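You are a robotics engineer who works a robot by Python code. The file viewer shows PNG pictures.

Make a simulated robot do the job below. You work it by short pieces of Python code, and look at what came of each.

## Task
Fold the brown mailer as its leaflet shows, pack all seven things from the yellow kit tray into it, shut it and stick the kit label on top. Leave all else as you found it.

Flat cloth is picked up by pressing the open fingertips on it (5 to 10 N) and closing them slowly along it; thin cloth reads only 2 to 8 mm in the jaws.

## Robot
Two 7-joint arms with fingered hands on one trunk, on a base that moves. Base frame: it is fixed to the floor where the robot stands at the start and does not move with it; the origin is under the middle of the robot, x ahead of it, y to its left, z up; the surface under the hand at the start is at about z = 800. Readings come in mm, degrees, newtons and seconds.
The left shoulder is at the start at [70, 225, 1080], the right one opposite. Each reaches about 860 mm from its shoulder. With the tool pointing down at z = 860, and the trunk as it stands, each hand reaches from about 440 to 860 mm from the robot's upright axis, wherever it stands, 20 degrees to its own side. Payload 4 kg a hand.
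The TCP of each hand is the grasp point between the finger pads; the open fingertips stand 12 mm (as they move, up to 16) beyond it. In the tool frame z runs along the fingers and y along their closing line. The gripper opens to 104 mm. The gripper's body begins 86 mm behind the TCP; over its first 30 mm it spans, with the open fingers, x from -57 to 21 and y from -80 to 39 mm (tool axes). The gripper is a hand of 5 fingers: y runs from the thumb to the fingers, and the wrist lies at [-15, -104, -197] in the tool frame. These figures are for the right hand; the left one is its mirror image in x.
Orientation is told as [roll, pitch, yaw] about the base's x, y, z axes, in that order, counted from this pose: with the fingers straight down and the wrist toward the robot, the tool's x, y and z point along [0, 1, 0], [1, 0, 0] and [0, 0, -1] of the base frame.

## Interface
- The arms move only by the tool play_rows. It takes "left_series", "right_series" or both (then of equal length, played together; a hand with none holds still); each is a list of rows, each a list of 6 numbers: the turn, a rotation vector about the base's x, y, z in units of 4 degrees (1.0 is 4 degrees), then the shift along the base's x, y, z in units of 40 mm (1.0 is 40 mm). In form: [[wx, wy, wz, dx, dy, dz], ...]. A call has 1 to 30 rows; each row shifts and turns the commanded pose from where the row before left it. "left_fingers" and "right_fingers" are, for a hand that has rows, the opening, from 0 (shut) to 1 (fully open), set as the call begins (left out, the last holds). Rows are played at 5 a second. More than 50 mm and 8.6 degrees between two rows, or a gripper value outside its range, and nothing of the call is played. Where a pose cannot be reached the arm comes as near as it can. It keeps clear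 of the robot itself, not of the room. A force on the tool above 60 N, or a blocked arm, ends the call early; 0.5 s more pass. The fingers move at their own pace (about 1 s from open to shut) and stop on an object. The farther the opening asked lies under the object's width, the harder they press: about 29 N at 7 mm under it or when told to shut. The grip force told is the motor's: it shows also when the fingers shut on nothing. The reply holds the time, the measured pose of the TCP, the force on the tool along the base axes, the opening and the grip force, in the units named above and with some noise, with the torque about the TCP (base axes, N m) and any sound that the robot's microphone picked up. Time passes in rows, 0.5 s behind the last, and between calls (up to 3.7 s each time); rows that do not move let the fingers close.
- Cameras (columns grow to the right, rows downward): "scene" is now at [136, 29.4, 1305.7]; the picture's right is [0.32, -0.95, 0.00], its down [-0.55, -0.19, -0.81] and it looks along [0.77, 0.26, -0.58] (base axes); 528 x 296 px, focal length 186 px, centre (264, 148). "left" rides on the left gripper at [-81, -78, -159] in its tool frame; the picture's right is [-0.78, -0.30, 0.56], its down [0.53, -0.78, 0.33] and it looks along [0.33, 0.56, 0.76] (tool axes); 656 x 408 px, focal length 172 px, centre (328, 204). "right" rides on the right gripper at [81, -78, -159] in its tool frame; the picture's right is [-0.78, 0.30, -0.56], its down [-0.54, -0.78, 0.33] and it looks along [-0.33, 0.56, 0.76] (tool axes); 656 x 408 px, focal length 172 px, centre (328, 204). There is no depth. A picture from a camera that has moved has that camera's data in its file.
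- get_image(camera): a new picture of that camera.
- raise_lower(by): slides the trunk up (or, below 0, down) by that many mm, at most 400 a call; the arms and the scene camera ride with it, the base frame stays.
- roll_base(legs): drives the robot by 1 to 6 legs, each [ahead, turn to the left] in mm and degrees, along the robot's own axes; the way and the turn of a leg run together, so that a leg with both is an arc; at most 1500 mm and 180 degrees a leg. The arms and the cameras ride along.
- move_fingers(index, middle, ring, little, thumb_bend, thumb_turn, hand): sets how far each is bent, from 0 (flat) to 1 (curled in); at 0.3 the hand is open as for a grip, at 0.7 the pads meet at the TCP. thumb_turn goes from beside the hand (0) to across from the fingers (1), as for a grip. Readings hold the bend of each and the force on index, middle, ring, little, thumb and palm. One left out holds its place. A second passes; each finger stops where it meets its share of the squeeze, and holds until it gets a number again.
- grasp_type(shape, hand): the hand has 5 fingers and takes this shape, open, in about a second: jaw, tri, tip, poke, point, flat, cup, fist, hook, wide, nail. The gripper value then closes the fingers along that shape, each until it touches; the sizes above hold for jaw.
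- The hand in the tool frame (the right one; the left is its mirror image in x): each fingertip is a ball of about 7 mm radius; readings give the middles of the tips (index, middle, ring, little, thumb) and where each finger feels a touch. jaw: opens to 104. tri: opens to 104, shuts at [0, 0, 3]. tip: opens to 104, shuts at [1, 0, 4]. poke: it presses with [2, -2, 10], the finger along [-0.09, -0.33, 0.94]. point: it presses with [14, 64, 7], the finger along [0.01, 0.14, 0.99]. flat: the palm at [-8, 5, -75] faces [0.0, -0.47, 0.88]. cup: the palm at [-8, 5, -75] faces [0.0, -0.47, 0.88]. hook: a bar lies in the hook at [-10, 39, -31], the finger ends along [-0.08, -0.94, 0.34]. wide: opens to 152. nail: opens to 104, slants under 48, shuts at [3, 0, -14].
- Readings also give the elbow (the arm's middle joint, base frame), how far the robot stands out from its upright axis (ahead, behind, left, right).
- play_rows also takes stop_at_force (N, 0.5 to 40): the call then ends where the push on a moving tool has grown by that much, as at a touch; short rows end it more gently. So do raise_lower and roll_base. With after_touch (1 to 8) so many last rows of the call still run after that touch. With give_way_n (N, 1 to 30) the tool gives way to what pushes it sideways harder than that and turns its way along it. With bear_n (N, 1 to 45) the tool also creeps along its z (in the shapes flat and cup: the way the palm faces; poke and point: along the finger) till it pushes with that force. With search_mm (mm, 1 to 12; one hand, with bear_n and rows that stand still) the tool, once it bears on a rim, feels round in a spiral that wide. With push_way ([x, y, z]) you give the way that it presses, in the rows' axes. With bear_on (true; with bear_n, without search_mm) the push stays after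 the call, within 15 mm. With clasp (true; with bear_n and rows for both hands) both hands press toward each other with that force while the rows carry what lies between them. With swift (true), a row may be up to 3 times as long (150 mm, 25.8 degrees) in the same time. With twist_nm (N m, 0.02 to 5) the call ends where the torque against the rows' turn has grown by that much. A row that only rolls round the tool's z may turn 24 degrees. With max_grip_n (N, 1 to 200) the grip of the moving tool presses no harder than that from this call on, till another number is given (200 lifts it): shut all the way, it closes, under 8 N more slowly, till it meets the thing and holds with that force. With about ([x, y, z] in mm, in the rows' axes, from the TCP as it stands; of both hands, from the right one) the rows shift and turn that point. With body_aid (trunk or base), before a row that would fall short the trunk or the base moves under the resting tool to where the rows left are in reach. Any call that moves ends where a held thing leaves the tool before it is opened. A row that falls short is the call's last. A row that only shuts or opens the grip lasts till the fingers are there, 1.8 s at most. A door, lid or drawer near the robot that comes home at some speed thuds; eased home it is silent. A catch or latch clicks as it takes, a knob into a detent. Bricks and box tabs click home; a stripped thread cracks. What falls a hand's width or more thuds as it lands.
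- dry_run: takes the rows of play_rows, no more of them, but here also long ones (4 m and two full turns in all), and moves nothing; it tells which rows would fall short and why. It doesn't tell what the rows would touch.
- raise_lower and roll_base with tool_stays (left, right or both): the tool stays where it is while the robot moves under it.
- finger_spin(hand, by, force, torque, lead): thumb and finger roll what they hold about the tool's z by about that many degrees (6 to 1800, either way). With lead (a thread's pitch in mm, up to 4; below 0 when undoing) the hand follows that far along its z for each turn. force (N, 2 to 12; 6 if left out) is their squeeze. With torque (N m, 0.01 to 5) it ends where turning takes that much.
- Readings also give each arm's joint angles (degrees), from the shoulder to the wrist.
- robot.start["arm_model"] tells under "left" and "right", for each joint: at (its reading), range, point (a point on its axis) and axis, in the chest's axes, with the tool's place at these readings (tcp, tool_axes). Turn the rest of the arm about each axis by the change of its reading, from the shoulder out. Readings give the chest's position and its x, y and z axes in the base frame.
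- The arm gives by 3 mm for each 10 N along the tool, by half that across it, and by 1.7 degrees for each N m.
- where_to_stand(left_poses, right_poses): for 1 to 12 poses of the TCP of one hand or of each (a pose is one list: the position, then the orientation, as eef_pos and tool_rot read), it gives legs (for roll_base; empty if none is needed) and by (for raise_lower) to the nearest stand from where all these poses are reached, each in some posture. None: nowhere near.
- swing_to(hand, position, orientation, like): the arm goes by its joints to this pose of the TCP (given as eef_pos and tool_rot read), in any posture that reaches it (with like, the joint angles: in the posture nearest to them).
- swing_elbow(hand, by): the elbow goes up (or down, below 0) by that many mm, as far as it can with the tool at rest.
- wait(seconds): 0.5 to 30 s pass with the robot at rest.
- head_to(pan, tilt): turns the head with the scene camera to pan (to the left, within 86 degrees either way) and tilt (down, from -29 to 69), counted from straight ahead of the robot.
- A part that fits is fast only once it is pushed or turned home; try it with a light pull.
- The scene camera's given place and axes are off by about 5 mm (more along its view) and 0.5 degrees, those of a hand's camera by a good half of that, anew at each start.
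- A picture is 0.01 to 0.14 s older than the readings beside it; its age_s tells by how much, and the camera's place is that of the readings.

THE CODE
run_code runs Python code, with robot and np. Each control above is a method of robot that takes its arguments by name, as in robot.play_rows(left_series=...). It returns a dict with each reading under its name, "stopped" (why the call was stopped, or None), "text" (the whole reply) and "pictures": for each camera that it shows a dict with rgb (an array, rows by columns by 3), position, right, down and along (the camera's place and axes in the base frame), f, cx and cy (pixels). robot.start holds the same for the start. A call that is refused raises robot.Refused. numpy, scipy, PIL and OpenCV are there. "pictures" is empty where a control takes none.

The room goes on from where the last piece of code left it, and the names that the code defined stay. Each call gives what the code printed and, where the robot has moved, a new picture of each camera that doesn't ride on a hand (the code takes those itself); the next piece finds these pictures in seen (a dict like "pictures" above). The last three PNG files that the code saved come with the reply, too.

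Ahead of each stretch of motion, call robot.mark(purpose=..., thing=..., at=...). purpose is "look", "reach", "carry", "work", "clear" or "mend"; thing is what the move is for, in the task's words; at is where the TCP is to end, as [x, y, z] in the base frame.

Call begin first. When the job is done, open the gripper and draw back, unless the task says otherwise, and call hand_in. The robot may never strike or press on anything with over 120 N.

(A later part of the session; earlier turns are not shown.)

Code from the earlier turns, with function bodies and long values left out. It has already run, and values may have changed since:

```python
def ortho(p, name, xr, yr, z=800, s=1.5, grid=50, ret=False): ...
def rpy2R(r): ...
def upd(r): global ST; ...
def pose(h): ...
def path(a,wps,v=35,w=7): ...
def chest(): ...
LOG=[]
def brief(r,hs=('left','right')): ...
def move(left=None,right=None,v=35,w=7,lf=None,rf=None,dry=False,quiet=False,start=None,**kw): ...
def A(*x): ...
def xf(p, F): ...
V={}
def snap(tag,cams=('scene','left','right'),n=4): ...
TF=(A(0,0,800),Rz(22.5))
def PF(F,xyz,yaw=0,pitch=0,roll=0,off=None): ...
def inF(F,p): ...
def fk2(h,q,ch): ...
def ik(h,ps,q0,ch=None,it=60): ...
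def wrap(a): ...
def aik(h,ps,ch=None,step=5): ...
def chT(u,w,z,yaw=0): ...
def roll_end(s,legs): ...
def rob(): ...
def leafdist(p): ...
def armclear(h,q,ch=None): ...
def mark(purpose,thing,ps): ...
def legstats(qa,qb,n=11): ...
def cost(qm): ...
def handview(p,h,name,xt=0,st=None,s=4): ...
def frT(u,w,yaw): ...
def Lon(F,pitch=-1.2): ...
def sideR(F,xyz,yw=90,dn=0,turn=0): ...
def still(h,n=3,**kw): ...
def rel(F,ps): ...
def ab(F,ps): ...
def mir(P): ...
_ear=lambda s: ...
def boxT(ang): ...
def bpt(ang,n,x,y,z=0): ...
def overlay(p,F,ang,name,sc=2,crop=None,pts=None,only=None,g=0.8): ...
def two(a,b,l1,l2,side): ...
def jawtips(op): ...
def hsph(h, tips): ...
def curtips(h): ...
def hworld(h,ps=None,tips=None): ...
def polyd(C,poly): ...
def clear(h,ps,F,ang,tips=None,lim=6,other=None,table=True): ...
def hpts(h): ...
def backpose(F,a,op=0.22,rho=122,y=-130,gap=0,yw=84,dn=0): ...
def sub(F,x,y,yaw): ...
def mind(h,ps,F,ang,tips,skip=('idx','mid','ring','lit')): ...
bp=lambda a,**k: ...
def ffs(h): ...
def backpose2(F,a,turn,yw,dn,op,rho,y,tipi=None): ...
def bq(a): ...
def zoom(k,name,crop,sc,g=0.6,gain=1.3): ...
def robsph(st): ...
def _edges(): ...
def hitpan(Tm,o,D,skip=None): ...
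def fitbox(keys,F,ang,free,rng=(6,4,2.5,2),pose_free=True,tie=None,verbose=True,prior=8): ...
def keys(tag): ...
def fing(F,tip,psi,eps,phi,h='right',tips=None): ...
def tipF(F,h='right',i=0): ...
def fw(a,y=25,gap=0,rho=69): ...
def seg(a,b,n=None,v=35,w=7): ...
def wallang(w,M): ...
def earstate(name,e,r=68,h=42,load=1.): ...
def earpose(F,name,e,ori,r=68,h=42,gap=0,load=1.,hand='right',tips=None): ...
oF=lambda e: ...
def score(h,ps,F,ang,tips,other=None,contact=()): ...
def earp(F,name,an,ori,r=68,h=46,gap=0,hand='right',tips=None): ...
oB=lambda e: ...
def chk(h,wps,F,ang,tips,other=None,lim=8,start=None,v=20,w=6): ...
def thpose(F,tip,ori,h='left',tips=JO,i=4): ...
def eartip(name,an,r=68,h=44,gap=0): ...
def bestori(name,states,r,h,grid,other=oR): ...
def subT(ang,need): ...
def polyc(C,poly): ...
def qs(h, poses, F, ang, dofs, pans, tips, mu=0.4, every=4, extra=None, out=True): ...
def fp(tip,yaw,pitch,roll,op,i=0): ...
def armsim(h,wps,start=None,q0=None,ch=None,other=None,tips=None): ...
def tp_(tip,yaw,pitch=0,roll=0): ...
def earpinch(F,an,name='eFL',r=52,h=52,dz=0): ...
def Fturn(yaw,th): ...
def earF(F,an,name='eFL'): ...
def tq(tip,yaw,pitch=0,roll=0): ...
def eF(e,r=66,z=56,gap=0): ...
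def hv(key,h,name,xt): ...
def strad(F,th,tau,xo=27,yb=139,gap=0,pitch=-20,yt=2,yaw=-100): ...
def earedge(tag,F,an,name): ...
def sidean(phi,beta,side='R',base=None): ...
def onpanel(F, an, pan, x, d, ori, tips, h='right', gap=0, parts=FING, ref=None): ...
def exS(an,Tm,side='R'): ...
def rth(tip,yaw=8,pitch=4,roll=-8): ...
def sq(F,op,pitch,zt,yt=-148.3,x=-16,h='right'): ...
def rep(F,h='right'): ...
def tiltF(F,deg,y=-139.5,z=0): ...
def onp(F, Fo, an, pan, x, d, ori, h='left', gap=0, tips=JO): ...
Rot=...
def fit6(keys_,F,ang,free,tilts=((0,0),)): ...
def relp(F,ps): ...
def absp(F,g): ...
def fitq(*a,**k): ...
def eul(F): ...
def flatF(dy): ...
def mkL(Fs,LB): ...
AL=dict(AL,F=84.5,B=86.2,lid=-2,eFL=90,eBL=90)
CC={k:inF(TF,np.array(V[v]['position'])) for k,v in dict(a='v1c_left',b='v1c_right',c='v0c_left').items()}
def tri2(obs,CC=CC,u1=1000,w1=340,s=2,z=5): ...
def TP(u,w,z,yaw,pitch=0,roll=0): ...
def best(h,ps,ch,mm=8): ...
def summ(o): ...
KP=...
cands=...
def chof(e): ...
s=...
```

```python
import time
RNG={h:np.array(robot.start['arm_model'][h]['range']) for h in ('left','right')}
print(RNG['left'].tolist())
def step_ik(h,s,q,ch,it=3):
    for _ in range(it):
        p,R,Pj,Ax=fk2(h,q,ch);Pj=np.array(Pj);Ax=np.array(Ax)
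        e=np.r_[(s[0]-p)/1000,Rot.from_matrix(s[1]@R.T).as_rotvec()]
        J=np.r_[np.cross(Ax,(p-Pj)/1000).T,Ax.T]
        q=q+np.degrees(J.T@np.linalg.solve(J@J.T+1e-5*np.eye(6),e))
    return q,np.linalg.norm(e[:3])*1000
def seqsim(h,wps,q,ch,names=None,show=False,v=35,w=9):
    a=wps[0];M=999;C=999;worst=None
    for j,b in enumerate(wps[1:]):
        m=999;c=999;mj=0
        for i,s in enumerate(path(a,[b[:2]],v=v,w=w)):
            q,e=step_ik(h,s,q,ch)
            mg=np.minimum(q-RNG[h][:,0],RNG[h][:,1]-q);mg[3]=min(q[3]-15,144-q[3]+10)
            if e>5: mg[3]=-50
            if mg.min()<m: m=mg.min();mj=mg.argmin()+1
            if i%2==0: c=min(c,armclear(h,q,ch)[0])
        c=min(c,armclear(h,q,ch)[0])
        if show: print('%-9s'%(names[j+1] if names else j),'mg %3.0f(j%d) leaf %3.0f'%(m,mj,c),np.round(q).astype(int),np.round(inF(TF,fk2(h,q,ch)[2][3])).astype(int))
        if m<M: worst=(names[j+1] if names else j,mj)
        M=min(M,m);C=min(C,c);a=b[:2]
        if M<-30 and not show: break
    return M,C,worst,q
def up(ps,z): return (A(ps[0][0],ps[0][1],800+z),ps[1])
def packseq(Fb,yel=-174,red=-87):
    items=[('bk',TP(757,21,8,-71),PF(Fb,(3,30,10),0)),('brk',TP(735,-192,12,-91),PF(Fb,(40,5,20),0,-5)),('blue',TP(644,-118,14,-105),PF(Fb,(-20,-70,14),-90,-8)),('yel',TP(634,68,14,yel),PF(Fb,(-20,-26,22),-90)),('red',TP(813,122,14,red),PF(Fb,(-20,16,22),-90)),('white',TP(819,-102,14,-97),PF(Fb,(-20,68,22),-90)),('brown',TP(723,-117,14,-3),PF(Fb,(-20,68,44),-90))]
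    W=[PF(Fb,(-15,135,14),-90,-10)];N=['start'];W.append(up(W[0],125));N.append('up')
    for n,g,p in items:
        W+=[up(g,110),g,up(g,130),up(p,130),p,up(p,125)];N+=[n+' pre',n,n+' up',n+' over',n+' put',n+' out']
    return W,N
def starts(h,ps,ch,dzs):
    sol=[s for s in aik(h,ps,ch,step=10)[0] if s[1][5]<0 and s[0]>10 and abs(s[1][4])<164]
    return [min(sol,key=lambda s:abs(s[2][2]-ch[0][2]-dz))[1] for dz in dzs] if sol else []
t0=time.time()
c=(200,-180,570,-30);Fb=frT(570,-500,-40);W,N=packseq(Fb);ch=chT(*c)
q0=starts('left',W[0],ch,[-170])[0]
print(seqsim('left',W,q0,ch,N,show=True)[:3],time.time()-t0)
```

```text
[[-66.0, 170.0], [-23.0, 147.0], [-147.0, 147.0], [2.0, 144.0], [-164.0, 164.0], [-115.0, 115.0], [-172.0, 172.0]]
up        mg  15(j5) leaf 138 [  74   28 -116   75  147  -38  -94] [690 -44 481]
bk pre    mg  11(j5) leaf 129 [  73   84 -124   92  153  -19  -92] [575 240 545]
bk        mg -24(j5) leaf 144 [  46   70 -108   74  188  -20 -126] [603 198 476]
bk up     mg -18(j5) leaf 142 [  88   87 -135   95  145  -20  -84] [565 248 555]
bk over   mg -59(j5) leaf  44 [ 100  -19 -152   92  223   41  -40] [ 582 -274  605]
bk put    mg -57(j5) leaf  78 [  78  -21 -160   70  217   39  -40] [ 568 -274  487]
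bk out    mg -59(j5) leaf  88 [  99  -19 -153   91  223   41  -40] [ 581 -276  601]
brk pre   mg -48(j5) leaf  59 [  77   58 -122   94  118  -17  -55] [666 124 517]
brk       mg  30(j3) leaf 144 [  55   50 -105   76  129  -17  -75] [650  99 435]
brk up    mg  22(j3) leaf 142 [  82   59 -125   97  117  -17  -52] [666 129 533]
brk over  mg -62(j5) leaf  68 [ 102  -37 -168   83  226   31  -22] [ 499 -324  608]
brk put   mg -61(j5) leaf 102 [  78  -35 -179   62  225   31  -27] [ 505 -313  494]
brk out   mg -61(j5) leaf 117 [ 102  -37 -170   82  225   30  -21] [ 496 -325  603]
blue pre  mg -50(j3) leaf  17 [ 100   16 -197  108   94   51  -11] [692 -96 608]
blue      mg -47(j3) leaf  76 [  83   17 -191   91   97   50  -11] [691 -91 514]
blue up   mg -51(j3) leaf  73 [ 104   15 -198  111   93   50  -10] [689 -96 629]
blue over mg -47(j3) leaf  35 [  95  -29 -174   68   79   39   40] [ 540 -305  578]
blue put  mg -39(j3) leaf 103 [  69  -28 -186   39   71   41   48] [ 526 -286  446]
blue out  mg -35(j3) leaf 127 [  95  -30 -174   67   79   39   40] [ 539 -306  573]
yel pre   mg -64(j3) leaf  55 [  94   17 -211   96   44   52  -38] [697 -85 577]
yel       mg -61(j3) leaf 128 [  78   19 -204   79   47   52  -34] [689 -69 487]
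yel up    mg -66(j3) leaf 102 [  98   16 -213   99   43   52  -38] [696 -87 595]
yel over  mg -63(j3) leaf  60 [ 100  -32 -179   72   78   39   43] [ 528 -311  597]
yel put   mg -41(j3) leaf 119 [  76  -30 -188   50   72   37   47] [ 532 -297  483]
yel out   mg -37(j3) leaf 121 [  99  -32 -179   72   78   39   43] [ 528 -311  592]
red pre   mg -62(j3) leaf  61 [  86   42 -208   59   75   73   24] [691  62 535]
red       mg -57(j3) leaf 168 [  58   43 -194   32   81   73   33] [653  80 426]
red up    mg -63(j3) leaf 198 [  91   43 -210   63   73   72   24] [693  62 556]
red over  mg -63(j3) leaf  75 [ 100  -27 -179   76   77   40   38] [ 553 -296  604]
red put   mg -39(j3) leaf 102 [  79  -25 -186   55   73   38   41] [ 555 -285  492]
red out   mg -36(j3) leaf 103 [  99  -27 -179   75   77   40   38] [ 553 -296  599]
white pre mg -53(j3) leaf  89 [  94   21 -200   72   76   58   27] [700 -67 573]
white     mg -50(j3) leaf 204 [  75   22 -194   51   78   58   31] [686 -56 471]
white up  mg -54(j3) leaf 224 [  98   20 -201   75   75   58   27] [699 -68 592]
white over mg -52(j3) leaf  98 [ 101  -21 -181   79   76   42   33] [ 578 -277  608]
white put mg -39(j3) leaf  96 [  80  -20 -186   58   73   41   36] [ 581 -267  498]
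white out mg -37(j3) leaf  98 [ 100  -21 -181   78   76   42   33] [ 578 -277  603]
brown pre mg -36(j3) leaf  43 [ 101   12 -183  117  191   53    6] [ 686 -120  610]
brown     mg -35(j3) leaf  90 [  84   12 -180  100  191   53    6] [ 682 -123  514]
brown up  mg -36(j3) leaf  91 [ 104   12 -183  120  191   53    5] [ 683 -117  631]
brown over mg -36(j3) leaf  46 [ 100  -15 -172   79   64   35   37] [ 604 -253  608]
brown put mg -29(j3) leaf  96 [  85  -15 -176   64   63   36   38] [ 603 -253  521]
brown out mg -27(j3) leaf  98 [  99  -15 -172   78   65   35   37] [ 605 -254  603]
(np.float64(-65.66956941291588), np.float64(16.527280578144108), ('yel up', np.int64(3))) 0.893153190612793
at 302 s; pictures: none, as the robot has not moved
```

```python
res=[];t0=time.time()
import itertools
for w_,hd,zs,(bu,bw,by) in itertools.product((-260,-190,-120),(-10,-22,-34),(540,590),((580,-480,-30),)):
    c=(205,w_,zs,hd);Fb=frT(bu,bw,by);W,N=packseq(Fb);ch=chT(*c)
    for dz in (-260,-220):
        qs_=starts('left',W[0],ch,[dz])
        if not qs_: continue
        M,C,worst,_=seqsim('left',W,qs_[0],ch,N,v=45,w=12)
        res.append((round(M),round(C),c,dz,worst))
for r_ in sorted(res,key=lambda r:-min(r[0],r[1]/2))[:25]: print(r_)
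print(time.time()-t0)
```

```text
(15, -41, (205, -120, 540, -34), -260, ('brk put', np.int64(2)))
(16, -57, (205, -190, 540, -22), -260, ('brk put', np.int64(2)))
(-35, -11, (205, -260, 540, -34), -220, ('bk over', np.int64(5)))
(-39, 33, (205, -260, 540, -34), -260, ('bk over', np.int64(1)))
(-45, 35, (205, -190, 540, -34), -260, ('bk over', np.int64(1)))
(-50, -57, (205, -260, 540, -10), -260, ('red', np.int64(4)))
(-50, -46, (205, -260, 540, -10), -220, ('red', np.int64(4)))
(-50, -35, (205, -260, 590, -10), -260, ('red pre', np.int64(4)))
(-50, -57, (205, -260, 540, -22), -260, ('red', np.int64(4)))
(-50, -9, (205, -260, 540, -22), -220, ('red', np.int64(4)))
(-50, -49, (205, -260, 590, -22), -260, ('red', np.int64(4)))
(-50, 0, (205, -260, 590, -22), -220, ('brk pre', np.int64(4)))
(-50, -54, (205, -190, 540, -10), -260, ('red up', np.int64(4)))
(-50, -42, (205, -190, 540, -10), -220, ('red up', np.int64(4)))
(-50, -41, (205, -190, 590, -10), -260, ('blue put', np.int64(4)))
(-50, 44, (205, -190, 590, -10), -220, ('bk over', np.int64(4)))
(-50, -4, (205, -190, 540, -22), -220, ('brown pre', np.int64(4)))
(-50, -49, (205, -190, 590, -22), -260, ('red', np.int64(4)))
(-50, -4, (205, -190, 590, -22), -220, ('brk pre', np.int64(4)))
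(-50, 34, (205, -190, 590, -34), -260, ('bk over', np.int64(4)))
(-50, 44, (205, -190, 590, -34), -220, ('bk over', np.int64(4)))
(-50, -53, (205, -120, 540, -22), -260, ('blue put', np.int64(4)))
(-50, -16, (205, -120, 540, -22), -220, ('blue put', np.int64(4)))
(-50, -38, (205, -120, 590, -22), -260, ('brk out', np.int64(4)))
(-50, 13, (205, -120, 540, -34), -220, ('blue pre', np.int64(4)))
9.866970777511597
at 302 s; pictures: none, as the robot has not moved
```

```python
def packseqR(Fb,yel=96):
    items=[('bk',TP(757,21,8,109),PF(Fb,(3,-30,10),0)),('brk',TP(735,-192,12,89),PF(Fb,(40,-5,20),0,-5)),('blue',TP(644,-118,14,75),PF(Fb,(-20,70,14),90,-8)),('yel',TP(634,68,14,yel),PF(Fb,(-20,26,22),90 if yel>150 else 0)),('red',TP(813,122,14,93),PF(Fb,(-20,-16,22),90)),('white',TP(819,-102,14,83),PF(Fb,(-20,-68,22),90)),('brown',TP(723,-117,14,87),PF(Fb,(-20,-68,44),90))]
    W=[];N=[]
    for n,g,p in items:
        W+=[up(g,110),g,up(g,130),up(p,130),p,up(p,125)];N+=[n+' pre',n,n+' up',n+' over',n+' put',n+' out']
    return W,N
res=[];t0=time.time()
for w_,hd,zs,(bu,bw,by) in itertools.product((-160,-100,-40),(10,20,30,40),(500,550,600),((530,-560,-45),)):
    c=(185,w_,zs,hd);Fb=frT(bu,bw,by);W,N=packseqR(Fb);ch=chT(*c)
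    for dz in (-230,-190,-150):
        qs_=starts('right',W[0],ch,[dz])
        if not qs_: continue
        M,C,worst,_=seqsim('right',W,qs_[0],ch,N,v=45,w=12)
        res.append((round(M),round(C),c,dz,worst))
for r_ in sorted(res,key=lambda r:-min(r[0],r[1]/2))[:25]: print(r_)
print(time.time()-t0)
```

```text
(-10, -33, (185, -40, 500, 40), -230, ('brown over', np.int64(1)))
(-30, 19, (185, -40, 550, 30), -190, ('bk put', np.int64(7)))
(-31, 19, (185, -100, 500, 30), -150, ('brk', np.int64(1)))
(-31, 19, (185, -40, 600, 30), -150, ('bk over', np.int64(7)))
(-32, 19, (185, -160, 500, 30), -190, ('brk pre', np.int64(1)))
(-32, 19, (185, -160, 550, 40), -190, ('bk over', np.int64(7)))
(-32, 19, (185, -40, 600, 40), -230, ('brk over', np.int64(1)))
(-33, 19, (185, -40, 500, 20), -190, ('brk', np.int64(1)))
(-33, -8, (185, -40, 500, 40), -150, ('blue', np.int64(5)))
(-34, 19, (185, -100, 550, 40), -150, ('bk over', np.int64(7)))
(-35, 19, (185, -160, 500, 40), -150, ('brk', np.int64(1)))
(-35, -15, (185, -100, 500, 40), -150, ('yel over', np.int64(7)))
(-37, 19, (185, -100, 600, 40), -150, ('bk over', np.int64(7)))
(-37, 19, (185, -40, 550, 30), -150, ('bk put', np.int64(7)))
(-38, 19, (185, -100, 550, 40), -190, ('bk over', np.int64(7)))
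(-44, 19, (185, -160, 500, 40), -230, ('brk', np.int64(1)))
(-46, 19, (185, -40, 600, 30), -230, ('brk', np.int64(1)))
(-50, 46, (185, -160, 500, 10), -230, ('bk', np.int64(4)))
(-50, 46, (185, -160, 500, 10), -190, ('bk', np.int64(4)))
(-50, -8, (185, -160, 500, 10), -150, ('bk', np.int64(4)))
(-50, -21, (185, -160, 550, 10), -230, ('bk', np.int64(4)))
(-50, -21, (185, -160, 550, 10), -190, ('bk', np.int64(4)))
(-50, -21, (185, -160, 550, 10), -150, ('bk', np.int64(4)))
(-50, -52, (185, -160, 500, 20), -230, ('red pre', np.int64(4)))
(-50, 19, (185, -160, 500, 20), -190, ('brk pre', np.int64(4)))
13.563517570495605
at 302 s; pictures: none, as the robot has not moved
```

```python
c=(185,-40,550,20);Fb=frT(560,-500,-35);W,N=packseqR(Fb);ch=chT(*c)
q0=starts('right',W[0],ch,[-180])[0]
print(seqsim('right',W[:19],q0,ch,N,show=True)[:3])
print(np.round(inF(TF,fk2('right',q0,ch)[2][1])))
for nm,ps in zip(N,W):
    if nm.endswith('put') or ' ' not in nm:
        o=best('right',ps,ch,15);print(nm,[(int(z),int(cl),int(m)) for cl,m,z,q in sorted(o,key=lambda x:x[2])][::2])
```

```text
bk        mg  29(j4) leaf  72 [ 47  21 -66  44  99 -58 -88] [ 584 -243  342]
bk up     mg  37(j4) leaf  82 [ 54  33 -67  69  96 -63 -68] [ 605 -303  386]
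bk over   mg  11(j7) leaf  24 [  8 108 -90 119 -20 -44 161] [ 427 -532  632]
bk put    mg   8(j7) leaf 139 [  7  87 -92 100 -22 -46 164] [ 444 -535  513]
bk out    mg   9(j7) leaf 139 [  8 107 -90 119 -20 -44 161] [ 428 -533  627]
brk pre   mg -50(j4) leaf  59 [-80 128  23  87   7  26  60] [ 612 -396  568]
brk       mg -37(j1) leaf 143 [-103  133   37   71   13   28   51] [ 617 -372  480]
brk up    mg -31(j1) leaf 141 [-75 128  20  90   6  26  62] [ 608 -400  585]
brk over  mg  -6(j1) leaf  69 [  31  106 -102  117  -13  -45  148] [ 401 -545  608]
brk put   mg  11(j7) leaf 145 [  29   86 -109   99  -19  -49  161] [ 453 -531  511]
brk out   mg  15(j7) leaf 145 [  32  105 -104  116  -13  -46  148] [ 402 -545  603]
blue pre  mg  28(j7) leaf  -2 [  59   68 -101  113   63  -22   -3] [ 541 -469  475]
blue      mg  43(j3) leaf  37 [  50   58 -104   97   59  -11   -3] [ 554 -434  426]
blue up   mg  39(j4) leaf  33 [  62   70 -101  115   65  -24   -3] [ 538 -474  484]
blue over mg  -4(j5) leaf  14 [  80  112 -133  100  168  -31 -119] [ 330 -558  555]
blue put  mg -42(j3) leaf 182 [ 130  108 -189   80  180  -32 -137] [ 370 -545  466]
blue out  mg -29(j3) leaf 182 [  74  109 -131   99  178  -30 -127] [ 347 -557  563]
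yel pre   mg -12(j5) leaf  -6 [ 63  38 -97  97  76 -34 -18] [ 618 -320  422]
(np.float64(-50.0), np.float64(-5.922710848727032), ('brk pre', np.int64(4)))
[ 328. -228.  550.]
bk [(288, -6, 24), (290, 0, 28), (294, 8, 31), (309, 32, 38), (332, 61, 42), (359, 90, 45), (388, 120, 30)]
bk put [(226, 79, 16), (235, 102, 19), (249, 124, 23), (265, 142, 27), (285, 153, 28), (308, 153, 23)]
brk [(240, -38, 22), (243, -17, 26), (250, 7, 31), (274, 54, 41), (310, 92, 53), (353, 125, 63), (399, 152, 42), (421, 162, 29)]
brk put [(220, 32, 15), (229, 82, 20), (240, 104, 24), (255, 124, 29), (273, 141, 32), (294, 153, 27), (318, 161, 23), (368, 162, 15)]
blue [(219, -45, 24), (223, -41, 31), (244, -3, 45), (280, 24, 59), (327, 48, 71), (379, 68, 76), (430, 68, 39)]
blue put [(228, 69, 16), (247, 131, 27), (279, 178, 38), (322, 184, 29), (369, 184, 22), (416, 184, 16)]
yel [(227, -50, 22), (231, -41, 29), (250, -39, 40), (284, 3, 48), (329, 59, 53), (379, 81, 46), (428, 81, 24)]
yel put [(245, 82, 17), (275, 107, 27), (304, -30, 15), (327, -7, 15), (505, 107, 21)]
red []
red put [(249, 135, 18), (280, 190, 30), (323, 221, 27), (372, 234, 17)]
white [(280, -12, 33), (283, -9, 37), (288, 0, 41), (296, 15, 45), (306, 33, 49), (319, 52, 52), (333, 69, 55), (364, 102, 53), (397, 132, 29), (413, 144, 16)]
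white put [(266, 166, 19), (299, 204, 30), (342, 230, 23)]
brown [(233, -49, 29), (237, -35, 33), (245, -9, 38), (272, 32, 49), (311, 73, 61), (358, 108, 68), (406, 136, 47)]
brown put [(265, 166, 15), (300, 206, 27), (346, 233, 21)]
at 302 s; pictures: none, as the robot has not moved
```

```python
def bestq(h,ps,ch,step=10,cap=(35,40)):
    o=[]
    for m,q,el,wr in aik(h,ps,ch,step=step)[0]:
        if q[5]>-20 or m<3: continue
        mg=np.minimum(q-RNG[h][:,0],RNG[h][:,1]-q);mg[3]=min(q[3]-12,154-q[3]);m=mg.min()
        c=armclear(h,q,ch)[0];o.append((min(m,c/2,cap[0])+0.02*min(m,60)+0.01*min(c,100),m,c,q))
    return max(o,key=lambda x:x[0]) if o else (-99,0,0,None)
OPT={'bk':[TP(757,21,8,y) for y in (-71,109)],'brk':[TP(735,-192,12,y) for y in (-91,89)],'blue':[TP(644,-118,14,y) for y in (-105,75,165)],'yel':[TP(634,68,14,y) for y in (-84,96,186)],'red':[TP(813,122,14,y) for y in (-87,93)],'white':[TP(819,-102,14,y) for y in (-97,83)],'brown':[TP(723,-117,14,y) for y in (-3,-93,87)]}
def rate(h,c,Fb,show=False):
    ch=chT(*c);s=1 if h=='right' else -1;out={}
    O=dict(OPT);O['put0']=[PF(Fb,(40,0,18),0)];O['put0c']=[PF(Fb,(0,0,130),0)];O['putA']=[PF(Fb,(-20,-70,18),90*s)];O['putB']=[PF(Fb,(-20,70,18),90*s)];O['putC']=[PF(Fb,(-20,0,130),90*s)]
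    for k,L in O.items():
        b=[bestq(h,ps,ch,step=15) for ps in L];i=int(np.argmax([x[0] for x in b]));out[k]=(round(b[i][0]),i)
        if out[k][0]<0 and not show: break
    return min(v[0] for v in out.values()),out
t0=time.time();res=[]
for w_,hd,zs in itertools.product((-260,-200,-140),(-45,-35,-25,-15),(520,560,600)):
    c=(185,w_,zs,hd);m,o=rate('left',c,frT(540,-540,-42));res.append((m,'L',c,o))
for w_,hd,zs in itertools.product((-140,-70,0),(5,15,25,35),(500,540,580)):
    c=(185,w_,zs,hd);m,o=rate('right',c,frT(560,-500,-35));res.append((m,'R',c,o))
for r_ in sorted(res,key=lambda r:-r[0])[:22]: print(r_)
print(time.time()-t0)
```

```text
(29, 'L', (185, -260, 600, -35), {'bk': (36, 0), 'brk': (37, 0), 'blue': (37, 0), 'yel': (29, 2), 'red': (37, 1), 'white': (31, 1), 'brown': (37, 1), 'put0': (32, 0), 'put0c': (37, 0), 'putA': (30, 0), 'putB': (37, 0), 'putC': (37, 0)})
(27, 'L', (185, -260, 560, -35), {'bk': (33, 0), 'brk': (37, 0), 'blue': (37, 0), 'yel': (27, 2), 'red': (37, 1), 'white': (37, 0), 'brown': (37, 1), 'put0': (35, 0), 'put0c': (37, 0), 'putA': (34, 0), 'putB': (37, 0), 'putC': (37, 0)})
(26, 'L', (185, -260, 520, -35), {'bk': (32, 0), 'brk': (37, 0), 'blue': (37, 0), 'yel': (26, 2), 'red': (37, 1), 'white': (37, 0), 'brown': (37, 1), 'put0': (36, 0), 'put0c': (35, 0), 'putA': (36, 0), 'putB': (37, 0), 'putC': (37, 0)})
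(25, 'L', (185, -200, 600, -45), {'bk': (36, 0), 'brk': (37, 0), 'blue': (37, 0), 'yel': (25, 2), 'red': (37, 1), 'white': (36, 0), 'brown': (37, 0), 'put0': (34, 0), 'put0c': (37, 0), 'putA': (32, 0), 'putB': (37, 0), 'putC': (37, 0)})
(25, 'L', (185, -200, 520, -35), {'bk': (36, 0), 'brk': (37, 0), 'blue': (37, 0), 'yel': (28, 2), 'red': (31, 1), 'white': (37, 0), 'brown': (37, 1), 'put0': (27, 0), 'put0c': (34, 0), 'putA': (25, 0), 'putB': (37, 0), 'putC': (37, 0)})
(24, 'L', (185, -260, 520, -45), {'bk': (28, 1), 'brk': (37, 0), 'blue': (33, 2), 'yel': (24, 2), 'red': (37, 1), 'white': (37, 0), 'brown': (35, 0), 'put0': (37, 0), 'put0c': (33, 0), 'putA': (37, 0), 'putB': (37, 0), 'putC': (37, 0)})
(24, 'L', (185, -260, 600, -45), {'bk': (35, 0), 'brk': (37, 0), 'blue': (32, 0), 'yel': (24, 2), 'red': (37, 1), 'white': (30, 1), 'brown': (37, 1), 'put0': (37, 0), 'put0c': (37, 0), 'putA': (37, 0), 'putB': (37, 0), 'putC': (37, 0)})
(24, 'R', (185, 0, 580, 35), {'bk': (37, 1), 'brk': (37, 1), 'blue': (37, 2), 'yel': (37, 1), 'red': (31, 1), 'white': (37, 1), 'brown': (37, 2), 'put0': (31, 0), 'put0c': (24, 0), 'putA': (25, 0), 'putB': (33, 0), 'putC': (24, 0)})
(23, 'L', (185, -260, 520, -25), {'bk': (26, 0), 'brk': (37, 0), 'blue': (37, 0), 'yel': (26, 2), 'red': (37, 1), 'white': (37, 0), 'brown': (37, 1), 'put0': (24, 0), 'put0c': (32, 0), 'putA': (23, 0), 'putB': (37, 0), 'putC': (37, 0)})
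(23, 'L', (185, -200, 560, -45), {'bk': (25, 0), 'brk': (37, 0), 'blue': (37, 0), 'yel': (23, 2), 'red': (36, 1), 'white': (37, 0), 'brown': (37, 0), 'put0': (37, 0), 'put0c': (37, 0), 'putA': (36, 0), 'putB': (37, 0), 'putC': (37, 0)})
(23, 'L', (185, -140, 520, -45), {'bk': (23, 0), 'brk': (37, 0), 'blue': (37, 0), 'yel': (32, 2), 'red': (37, 0), 'white': (37, 0), 'brown': (37, 1), 'put0': (30, 0), 'put0c': (37, 0), 'putA': (27, 0), 'putB': (37, 0), 'putC': (37, 0)})
(22, 'L', (185, -260, 560, -45), {'bk': (29, 1), 'brk': (37, 0), 'blue': (30, 2), 'yel': (22, 2), 'red': (37, 1), 'white': (37, 0), 'brown': (37, 0), 'put0': (37, 0), 'put0c': (36, 0), 'putA': (37, 0), 'putB': (37, 0), 'putC': (37, 0)})
(22, 'L', (185, -200, 520, -45), {'bk': (22, 1), 'brk': (37, 0), 'blue': (37, 2), 'yel': (24, 2), 'red': (35, 1), 'white': (37, 0), 'brown': (37, 1), 'put0': (37, 0), 'put0c': (35, 0), 'putA': (37, 0), 'putB': (37, 0), 'putC': (37, 0)})
(22, 'L', (185, -140, 560, -45), {'bk': (31, 0), 'brk': (37, 0), 'blue': (37, 0), 'yel': (31, 2), 'red': (33, 0), 'white': (37, 0), 'brown': (37, 1), 'put0': (26, 0), 'put0c': (36, 0), 'putA': (22, 0), 'putB': (37, 0), 'putC': (37, 0)})
(22, 'R', (185, 0, 540, 25), {'bk': (37, 1), 'brk': (37, 1), 'blue': (37, 2), 'yel': (37, 1), 'red': (26, 1), 'white': (37, 1), 'brown': (37, 2), 'put0': (33, 0), 'put0c': (31, 0), 'putA': (29, 0), 'putB': (37, 0), 'putC': (22, 0)})
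(21, 'L', (185, -200, 560, -35), {'bk': (37, 0), 'brk': (37, 0), 'blue': (37, 0), 'yel': (27, 2), 'red': (35, 1), 'white': (37, 0), 'brown': (37, 1), 'put0': (25, 0), 'put0c': (33, 0), 'putA': (21, 0), 'putB': (37, 0), 'putC': (37, 0)})
(21, 'R', (185, -70, 500, 25), {'bk': (37, 1), 'brk': (37, 1), 'blue': (37, 2), 'yel': (37, 1), 'red': (21, 1), 'white': (37, 1), 'brown': (37, 2), 'put0': (30, 0), 'put0c': (23, 0), 'putA': (24, 0), 'putB': (32, 0), 'putC': (22, 0)})
(20, 'L', (185, -260, 560, -25), {'bk': (35, 0), 'brk': (37, 0), 'blue': (37, 0), 'yel': (28, 2), 'red': (37, 1), 'white': (29, 1), 'brown': (37, 1), 'put0': (22, 0), 'put0c': (31, 0), 'putA': (20, 0), 'putB': (37, 0), 'putC': (37, 0)})
(19, 'R', (185, -70, 500, 35), {'bk': (37, 1), 'brk': (37, 1), 'blue': (37, 2), 'yel': (37, 1), 'red': (37, 1), 'white': (37, 1), 'brown': (37, 2), 'put0': (23, 0), 'put0c': (26, 0), 'putA': (21, 0), 'putB': (28, 0), 'putC': (19, 0)})
(19, 'R', (185, 0, 540, 35), {'bk': (37, 1), 'brk': (37, 1), 'blue': (37, 2), 'yel': (37, 1), 'red': (37, 1), 'white': (37, 1), 'brown': (37, 2), 'put0': (30, 0), 'put0c': (30, 0), 'putA': (27, 0), 'putB': (32, 0), 'putC': (19, 0)})
(18, 'R', (185, -70, 540, 35), {'bk': (37, 1), 'brk': (37, 1), 'blue': (37, 2), 'yel': (37, 1), 'red': (31, 1), 'white': (37, 1), 'brown': (37, 2), 'put0': (23, 0), 'put0c': (21, 0), 'putA': (26, 0), 'putB': (33, 0), 'putC': (18, 0)})
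(17, 'R', (185, 0, 500, 25), {'bk': (37, 1), 'brk': (37, 1), 'blue': (37, 2), 'yel': (37, 1), 'red': (37, 1), 'white': (37, 1), 'brown': (37, 2), 'put0': (33, 0), 'put0c': (32, 0), 'putA': (24, 0), 'putB': (32, 0), 'putC': (17, 0)})
18.727545499801636
at 302 s; pictures: none, as the robot has not moved
```

```python
Fs=frT(477.8,-712.3,0.9)
s0=rob();print(s0)
goal=A(185,-262,-39);fw=70
mid=goal[:2]-fw*A(np.cos(np.radians(goal[2])),np.sin(np.radians(goal[2])))
d=mid-s0[:2];hd=np.degrees(np.arctan2(-d[1],-d[0]))
legs=[[0,round(hd-s0[2],1)],[-round(np.linalg.norm(d)),0],[0,round(goal[2]-hd,1)],[fw,0]]
print(legs,roll_end(s0,legs))
dz=175;lift=Fs[1]@A(10,-35,70)
PL={h:(pose(h)[0]+lift,pose(h)[1]) for h in ('left','right')}
Q={h:seqsim(h,[pose(h),PL[h]],np.array(ST[h+'_joint angles'],float),chest(),show=True)[3] for h in PL}
ch0=chest();R0b=frT(s0[0],s0[1],s0[2]);chrel=relp(R0b,ch0);boxrel=relp(R0b,(Fs[0]+lift,Fs[1]))
s=s0.copy()
for L in legs:
    mn=[999]*3;cu=-999
    for k in range(12):
        s=roll_end(s,[[L[0]/12,L[1]/12]]);Rb=frT(*s);Rb=(Rb[0]+A(0,0,dz),Rb[1]);ch=absp(Rb,chrel);Fb=absp(Rb,boxrel)
        cb=min(leafdist(Fb[0]+Fb[1]@A(x,y,z)) for x in (-100,0,100) for y in (-140,140) for z in (0,84))
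        mn=np.minimum(mn,[armclear('left',Q['left'],ch)[0],armclear('right',Q['right'],ch)[0],cb])
        cu=max(cu,max(inF(TF,Rb[0]+Rb[1]@A(x,y,0))[0] for x in (-30,-190) for y in (-90,90)))
    print(L,np.round(s),'leaflet L,R,box',np.round(mn),'column u max',round(cu))
print('box then',eul(Fb))
Fb2=(Fb[0]+Fb[1]@A(15,0,0)-A(0,0,Fb[0][2]-800),Fb[1]);print(eul(Fb2))
for h in PL:
    g=relp(Fs,pose(h));seqsim(h,[absp(Fb,g),absp(Fb2,g)],Q[h],ch,show=True)
print(rate('left',(goal[0],goal[1],409+dz,goal[2]),Fb2,show=True))
```

```text
[  29.81 -730.52   -0.8 ]
[[0, np.float64(-100.3)], [-522, 0], [0, np.float64(62.1)], [70, 0]] [ 184.71 -262.33  -39.  ]
0         mg  36(j6) leaf 105 [ 25  37 -28 107  82 -79 -52] [ 230 -318  171]
0         mg  20(j6) leaf 526 [ 38  34 -38 101  77 -95 -50] [  277 -1131   198]
[0, np.float64(-100.3)] [  30. -731. -101.] leaflet L,R,box [159. 607. 417.] column u max 155
[-522, 0] [ 130. -218. -101.] leaflet L,R,box [189. 568. 420.] column u max 255
[0, np.float64(62.1)] [ 130. -218.  -39.] leaflet L,R,box [ 48. 296.  95.] column u max 239
[70, 0] [ 185. -262.  -39.] leaflet L,R,box [ 51. 299.  99.] column u max 218
box then (array([-37.3,   0. ,   0. ]), array([ 534.8, -559. ,  245. ]))
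(array([-37.3,   0. ,   0. ]), array([ 546.7, -568. ,    0. ]))
0         mg  38(j6) leaf  15 [ 19  22 -33  65  80 -63 -91] [ 542 -113  298]
0         mg  23(j6) leaf 336 [ 29  22 -46  63  67 -71 -79] [ 155 -668  319]
(26, {'bk': (33, 0), 'brk': (37, 0), 'blue': (37, 0), 'yel': (26, 2), 'red': (37, 1), 'white': (32, 0), 'brown': (37, 1), 'put0': (34, 0), 'put0c': (37, 0), 'putA': (32, 0), 'putB': (37, 0), 'putC': (37, 0)})
at 302 s; pictures: none, as the robot has not moved
```

```python
for dzl in (-180,-160,-140):
    q0=starts('left',PL['left'],chest(),[dzl])[0];print(np.round(q0),round(fk2('left',q0,chest())[2][3][2]-800))
    g=relp(Fs,pose('left'));seqsim('left',[absp(Fb,g),absp(Fb2,g),up(absp(Fb2,g),125)],q0,ch,show=True)
```

```text
[ 34.  47. -44. 107.  91. -66. -51.] 223
0         mg  50(j4) leaf  55 [ 25  28 -49  65  93 -55 -90] [ 575 -104  320]
1         mg  54(j2) leaf  67 [ 28  39 -49  88  90 -58 -70] [606 -63 355]
[ 44.  52. -58. 107.  97. -57. -52.] 260
0         mg  50(j4) leaf  83 [ 30  31 -60  65 102 -49 -91] [ 597 -103  338]
1         mg  57(j4) leaf  96 [ 36  43 -61  88  97 -51 -71] [632 -62 384]
[ 44.  52. -58. 107.  97. -57. -52.] 260
0         mg  50(j4) leaf  83 [ 30  31 -60  65 102 -49 -91] [ 597 -103  338]
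1         mg  57(j4) leaf  96 [ 36  43 -61  88  97 -51 -71] [632 -62 384]
at 302 s; pictures: none, as the robot has not moved
```

```python
pl,pr=pose('left'),pose('right')
Lw=[(pl[0]+A(0,0,8),pl[1],2),(pl[0]+A(0,0,9),pl[1],2),(pl[0]+A(0,0,9)+lift,pl[1],4)]
Rw=[(pr[0]+A(0,0,3),pr[1],2),(pr[0]+A(0,0,4),pr[1],2),(pr[0]+A(0,0,4)+lift,pr[1],4)]
mark('carry','folded mailer: take it beside the kit tray',absp(Fb2,relp(Fs,pl)))
r=move(left=Lw,right=Rw,lf=0,rf=0,max_grip_n=30)
if not r['stopped']:
    r=upd(robot.raise_lower(by=175));print(r['stopped'],ST['chest position'])
    r=upd(robot.swing_elbow(hand='left',by=80));brief(r,('left','right'));print(ST['left_joint angles'])
```

```text
t 304.5 stopped: None
left pos [670.2, -386.0, 876.0] rot [0.0, -10.2, -66.8] F [-0.4, 1.0, -2.7] T [0.33, 0.04, -0.29] open 8.8 grip 28.8 ff [13.4, 3.6, 2.2, 5.7, 24.9, 0.0] elb [332.0, -203.6, 970.9]
right pos [779.8, -632.9, 879.2] rot [5.0, 8.7, 119.7] F [1.1, -0.6, 0.6] T [0.1, 0.2, 0.08] open 9.7 grip 29.8 ff [26.6, 4.1, 2.9, 0.1, 24.5, 0.0] elb [692.9, -938.5, 997.1]
  >> left_touch: [[-7.7, 5.5, 1.9], [11.0, 7.2, 1.8], [28.2, 5.9, -0.8], [49.3, 15.4, -68.5], [-0.3, -4.7, 2.3]]
  >> right_touch: [[2.2, 3.4, 2.8], [-11.0, 3.8, 1.6], [-27.0, 0.9, 0.0], -, [-1.6, -7.1, 2.6]]
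  >> left joints allow a turn about the tool's z of: [150.0, -130.0]
  >> right joints allow a turn about the tool's z of: [140.0, -150.0]
None [307.2, -663.4, 1381.9]
t 308.6 stopped: None
left pos [671.7, -385.5, 1049.4] rot [0.2, -10.4, -66.4] F [-1.8, 0.8, -2.5] T [0.45, 0.09, -0.3] open 8.9 grip 29.3 ff [13.2, 3.9, 1.4, 7.1, 26.7, 0.2] elb [340.6, -142.9, 1219.5]
right pos [778.4, -633.3, 1054.0] rot [4.9, 8.7, 119.7] F [0.8, -0.8, 1.2] T [0.11, 0.2, 0.06] open 9.8 grip 28.8 ff [24.8, 3.3, 2.9, 0.1, 24.8, 0.0] elb [694.0, -936.3, 1173.0]
  >> left_touch: [[-8.1, 6.5, 2.7], [10.0, 4.7, 0.1], [27.2, 5.0, -1.5], [48.2, 16.5, -67.8], [-0.8, -3.9, 1.7]]
  >> right_touch: [[3.6, 4.4, 2.4], [-10.7, 1.7, 0.6], [-27.2, 0.6, -0.5], -, [-0.5, -6.9, 2.0]]
[40.3, 50.8, -54.2, 106.8, 96.0, -59.0, -52.1]
at 309 s; pictures: scene
```

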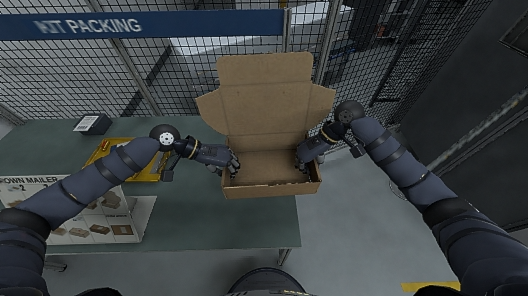

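```python
s0=rob();d=mid-s0[:2];hd=np.degrees(np.arctan2(-d[1],-d[0]))
legs=[[0.,float(round(hd-s0[2],1))],[-float(round(np.linalg.norm(d))),0.],[0.,float(round(goal[2]-hd,1))],[float(fw),0.]]
print(legs)
r=upd(robot.roll_base(legs=legs));brief(r,('left','right'));print(rob(),np.round(inF(TF,chest()[0])))
snap('v73')
zoom('v73_scene','a.png',(0,0,528,296),2)
zoom('v73_left','b.png',(0,0,656,408),2)
zoom('v73_right','c.png',(0,0,656,408),2)
```

```text
[[0.0, -100.2], [-522.0, 0.0], [0.0, 62.1], [70.0, 0.0]]
t 319.8 stopped: None
left pos [728.7, -170.7, 1047.7] rot [-0.5, -10.5, -103.4] F [-0.3, 1.5, -2.8] T [0.44, -0.12, -0.47] open 8.6 grip 29.0 ff [10.3, 3.0, 4.3, 7.7, 26.0, 0.0] elb [603.4, 223.4, 1220.6]
right pos [668.0, -431.8, 1050.7] rot [5.0, 8.6, 82.4] F [1.1, -1.7, 0.9] T [0.16, 0.08, 0.02] open 9.3 grip 28.8 ff [20.9, 3.3, 2.9, 0.0, 22.1, 0.0] elb [408.3, -623.9, 1173.3]
  >> left_touch: [[-6.1, 5.8, 1.7], [10.6, 5.2, 0.9], [27.9, 5.3, -1.4], [48.9, 16.6, -68.0], [0.4, -3.9, 1.9]]
  >> right_touch: [[5.5, 2.9, 3.0], [-10.5, 1.9, 1.0], [-27.5, 0.8, -1.4], -, [-1.0, -6.0, 2.5]]
[ 180.89 -258.39  -37.8 ] [ 187. -263.  582.]
at 320 s; pictures: scene, a.png, b.png, c.png
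```

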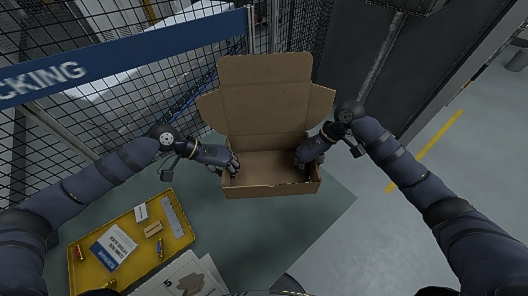

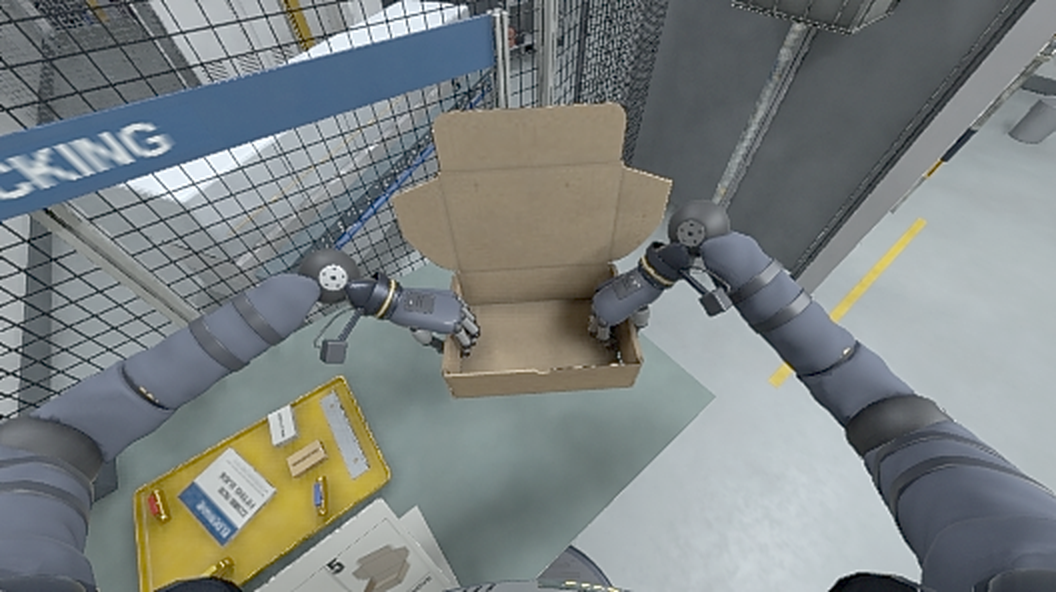

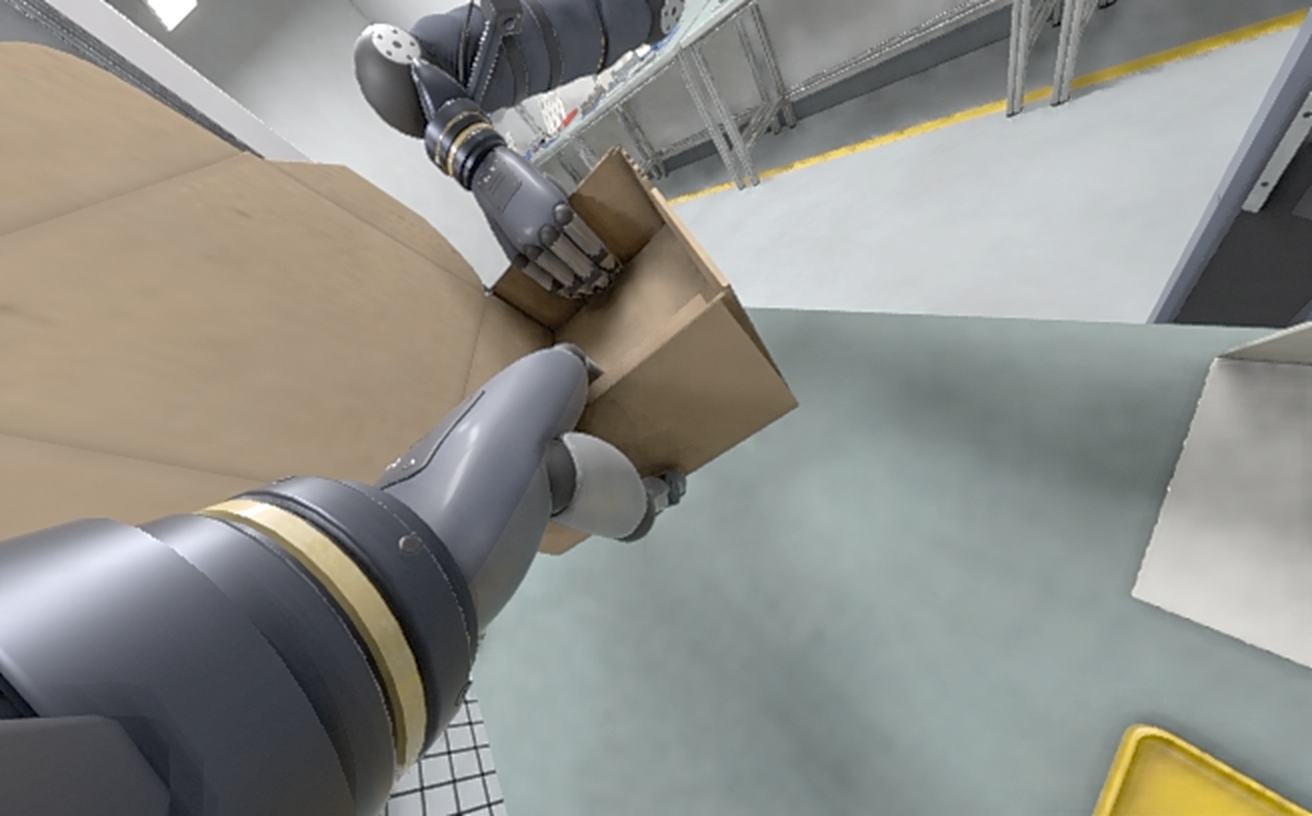

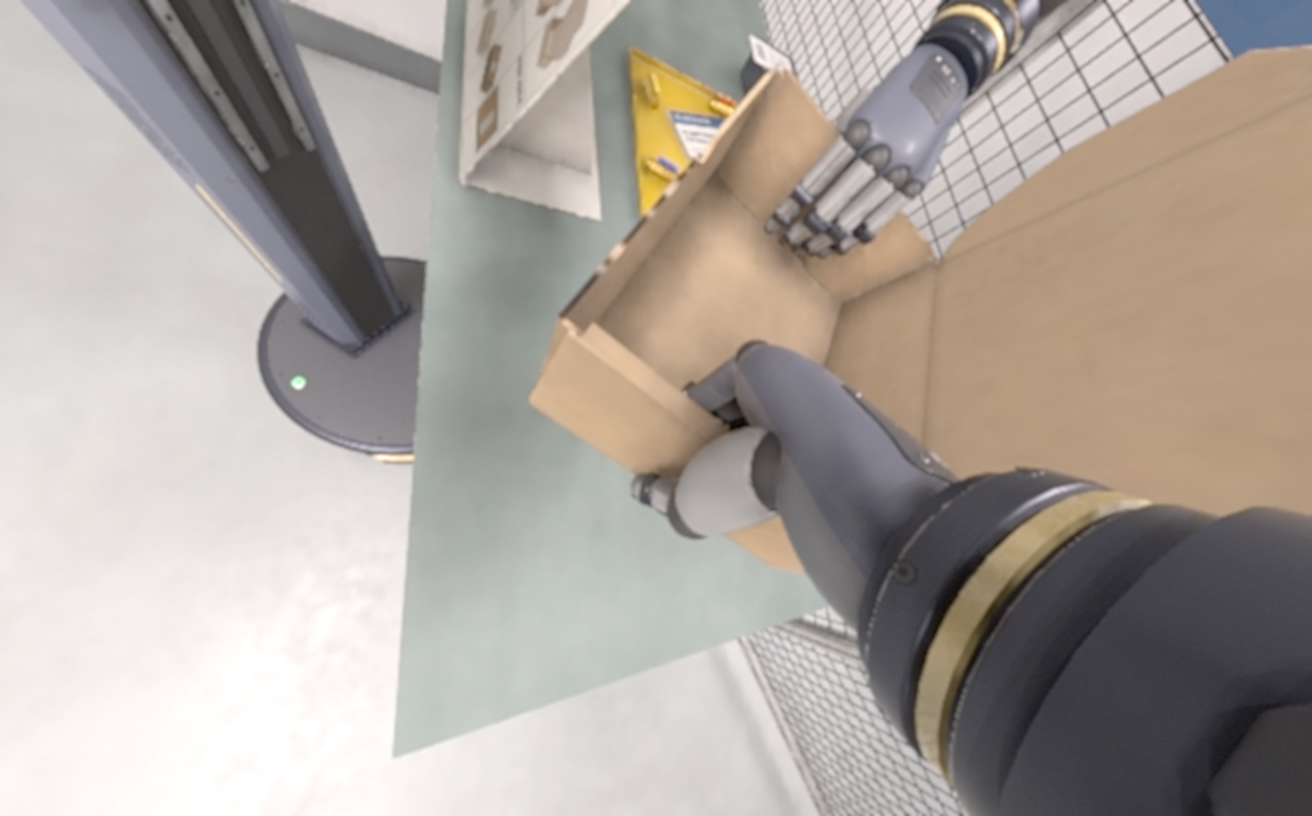

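```python
ortho(xf(V['v73_scene'],TF),'a.png',(560,1000),(-280,340),z=5,s=2,grid=50)
CC['d']=inF(TF,np.array(V['v73_scene']['position']));print(CC['d'])
gl,gr=relp(Fs,pl),relp(Fs,pr)
def invp(g): return (-g[1].T@g[0],g[1].T)
print(eul(absp(pose('left'),invp(gl))),eul(absp(pose('right'),invp(gr))))
Fa=absp(pose('right'),invp(gr));e_,c_=eul(Fa)
Fa=frT(c_[0],c_[1],e_[0]);Fa=(Fa[0]+A(0,0,237),Fa[1])
o=fitq(keys('v73'),Fa,dict(AL,oL=90,sL=90,iL=90),['F','B','lid']);print(o[4],eul(o[0]));Fa=o[0];AB=dict(o[1])
overlay(V['v73_right'],Fa,AB,'b.png',sc=4,crop=(220,20,500,280))
Fb=frT(550,-562,-37);ch=chest()
for h,z in (('left',12.5),('right',11.5)):
    g=relp(Fa,pose(h));print(np.round(g[0],1));t=absp(Fb,g);t=(A(t[0][0],t[0][1],800+z),t[1])
    seqsim(h,[pose(h),t],np.array(ST[h+'_joint angles'],float),ch,show=True)
```

```text
[ 288.49 -339.94  783.26]
(array([-35.7,   2. ,  -0.7]), array([ 541.3, -552.5,  236.2])) (array([-36.3,   0.8,  -0.5]), array([ 543. , -554.5,  236.6]))
pose [ 541.1 -553.5] yaw -35.0 {'F': (np.float64(87.1), 70), 'B': (np.float64(84.6), 0), 'lid': (np.float64(-2.1), 0)} n 285 med 0.75 (array([-35.,   0.,   0.]), array([ 541.1, -553.5,  237. ]))
[-12.4 134.1  10.7]
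0         mg  49(j4) leaf  78 [ 30  30 -57  64 100 -53 -91] [ 594 -103  332]
[ -15.  -134.    13.7]
0         mg  23(j6) leaf 333 [ 29  23 -46  66  67 -71 -76] [ 158 -672  316]
at 320 s; pictures: a.png, b.png
```

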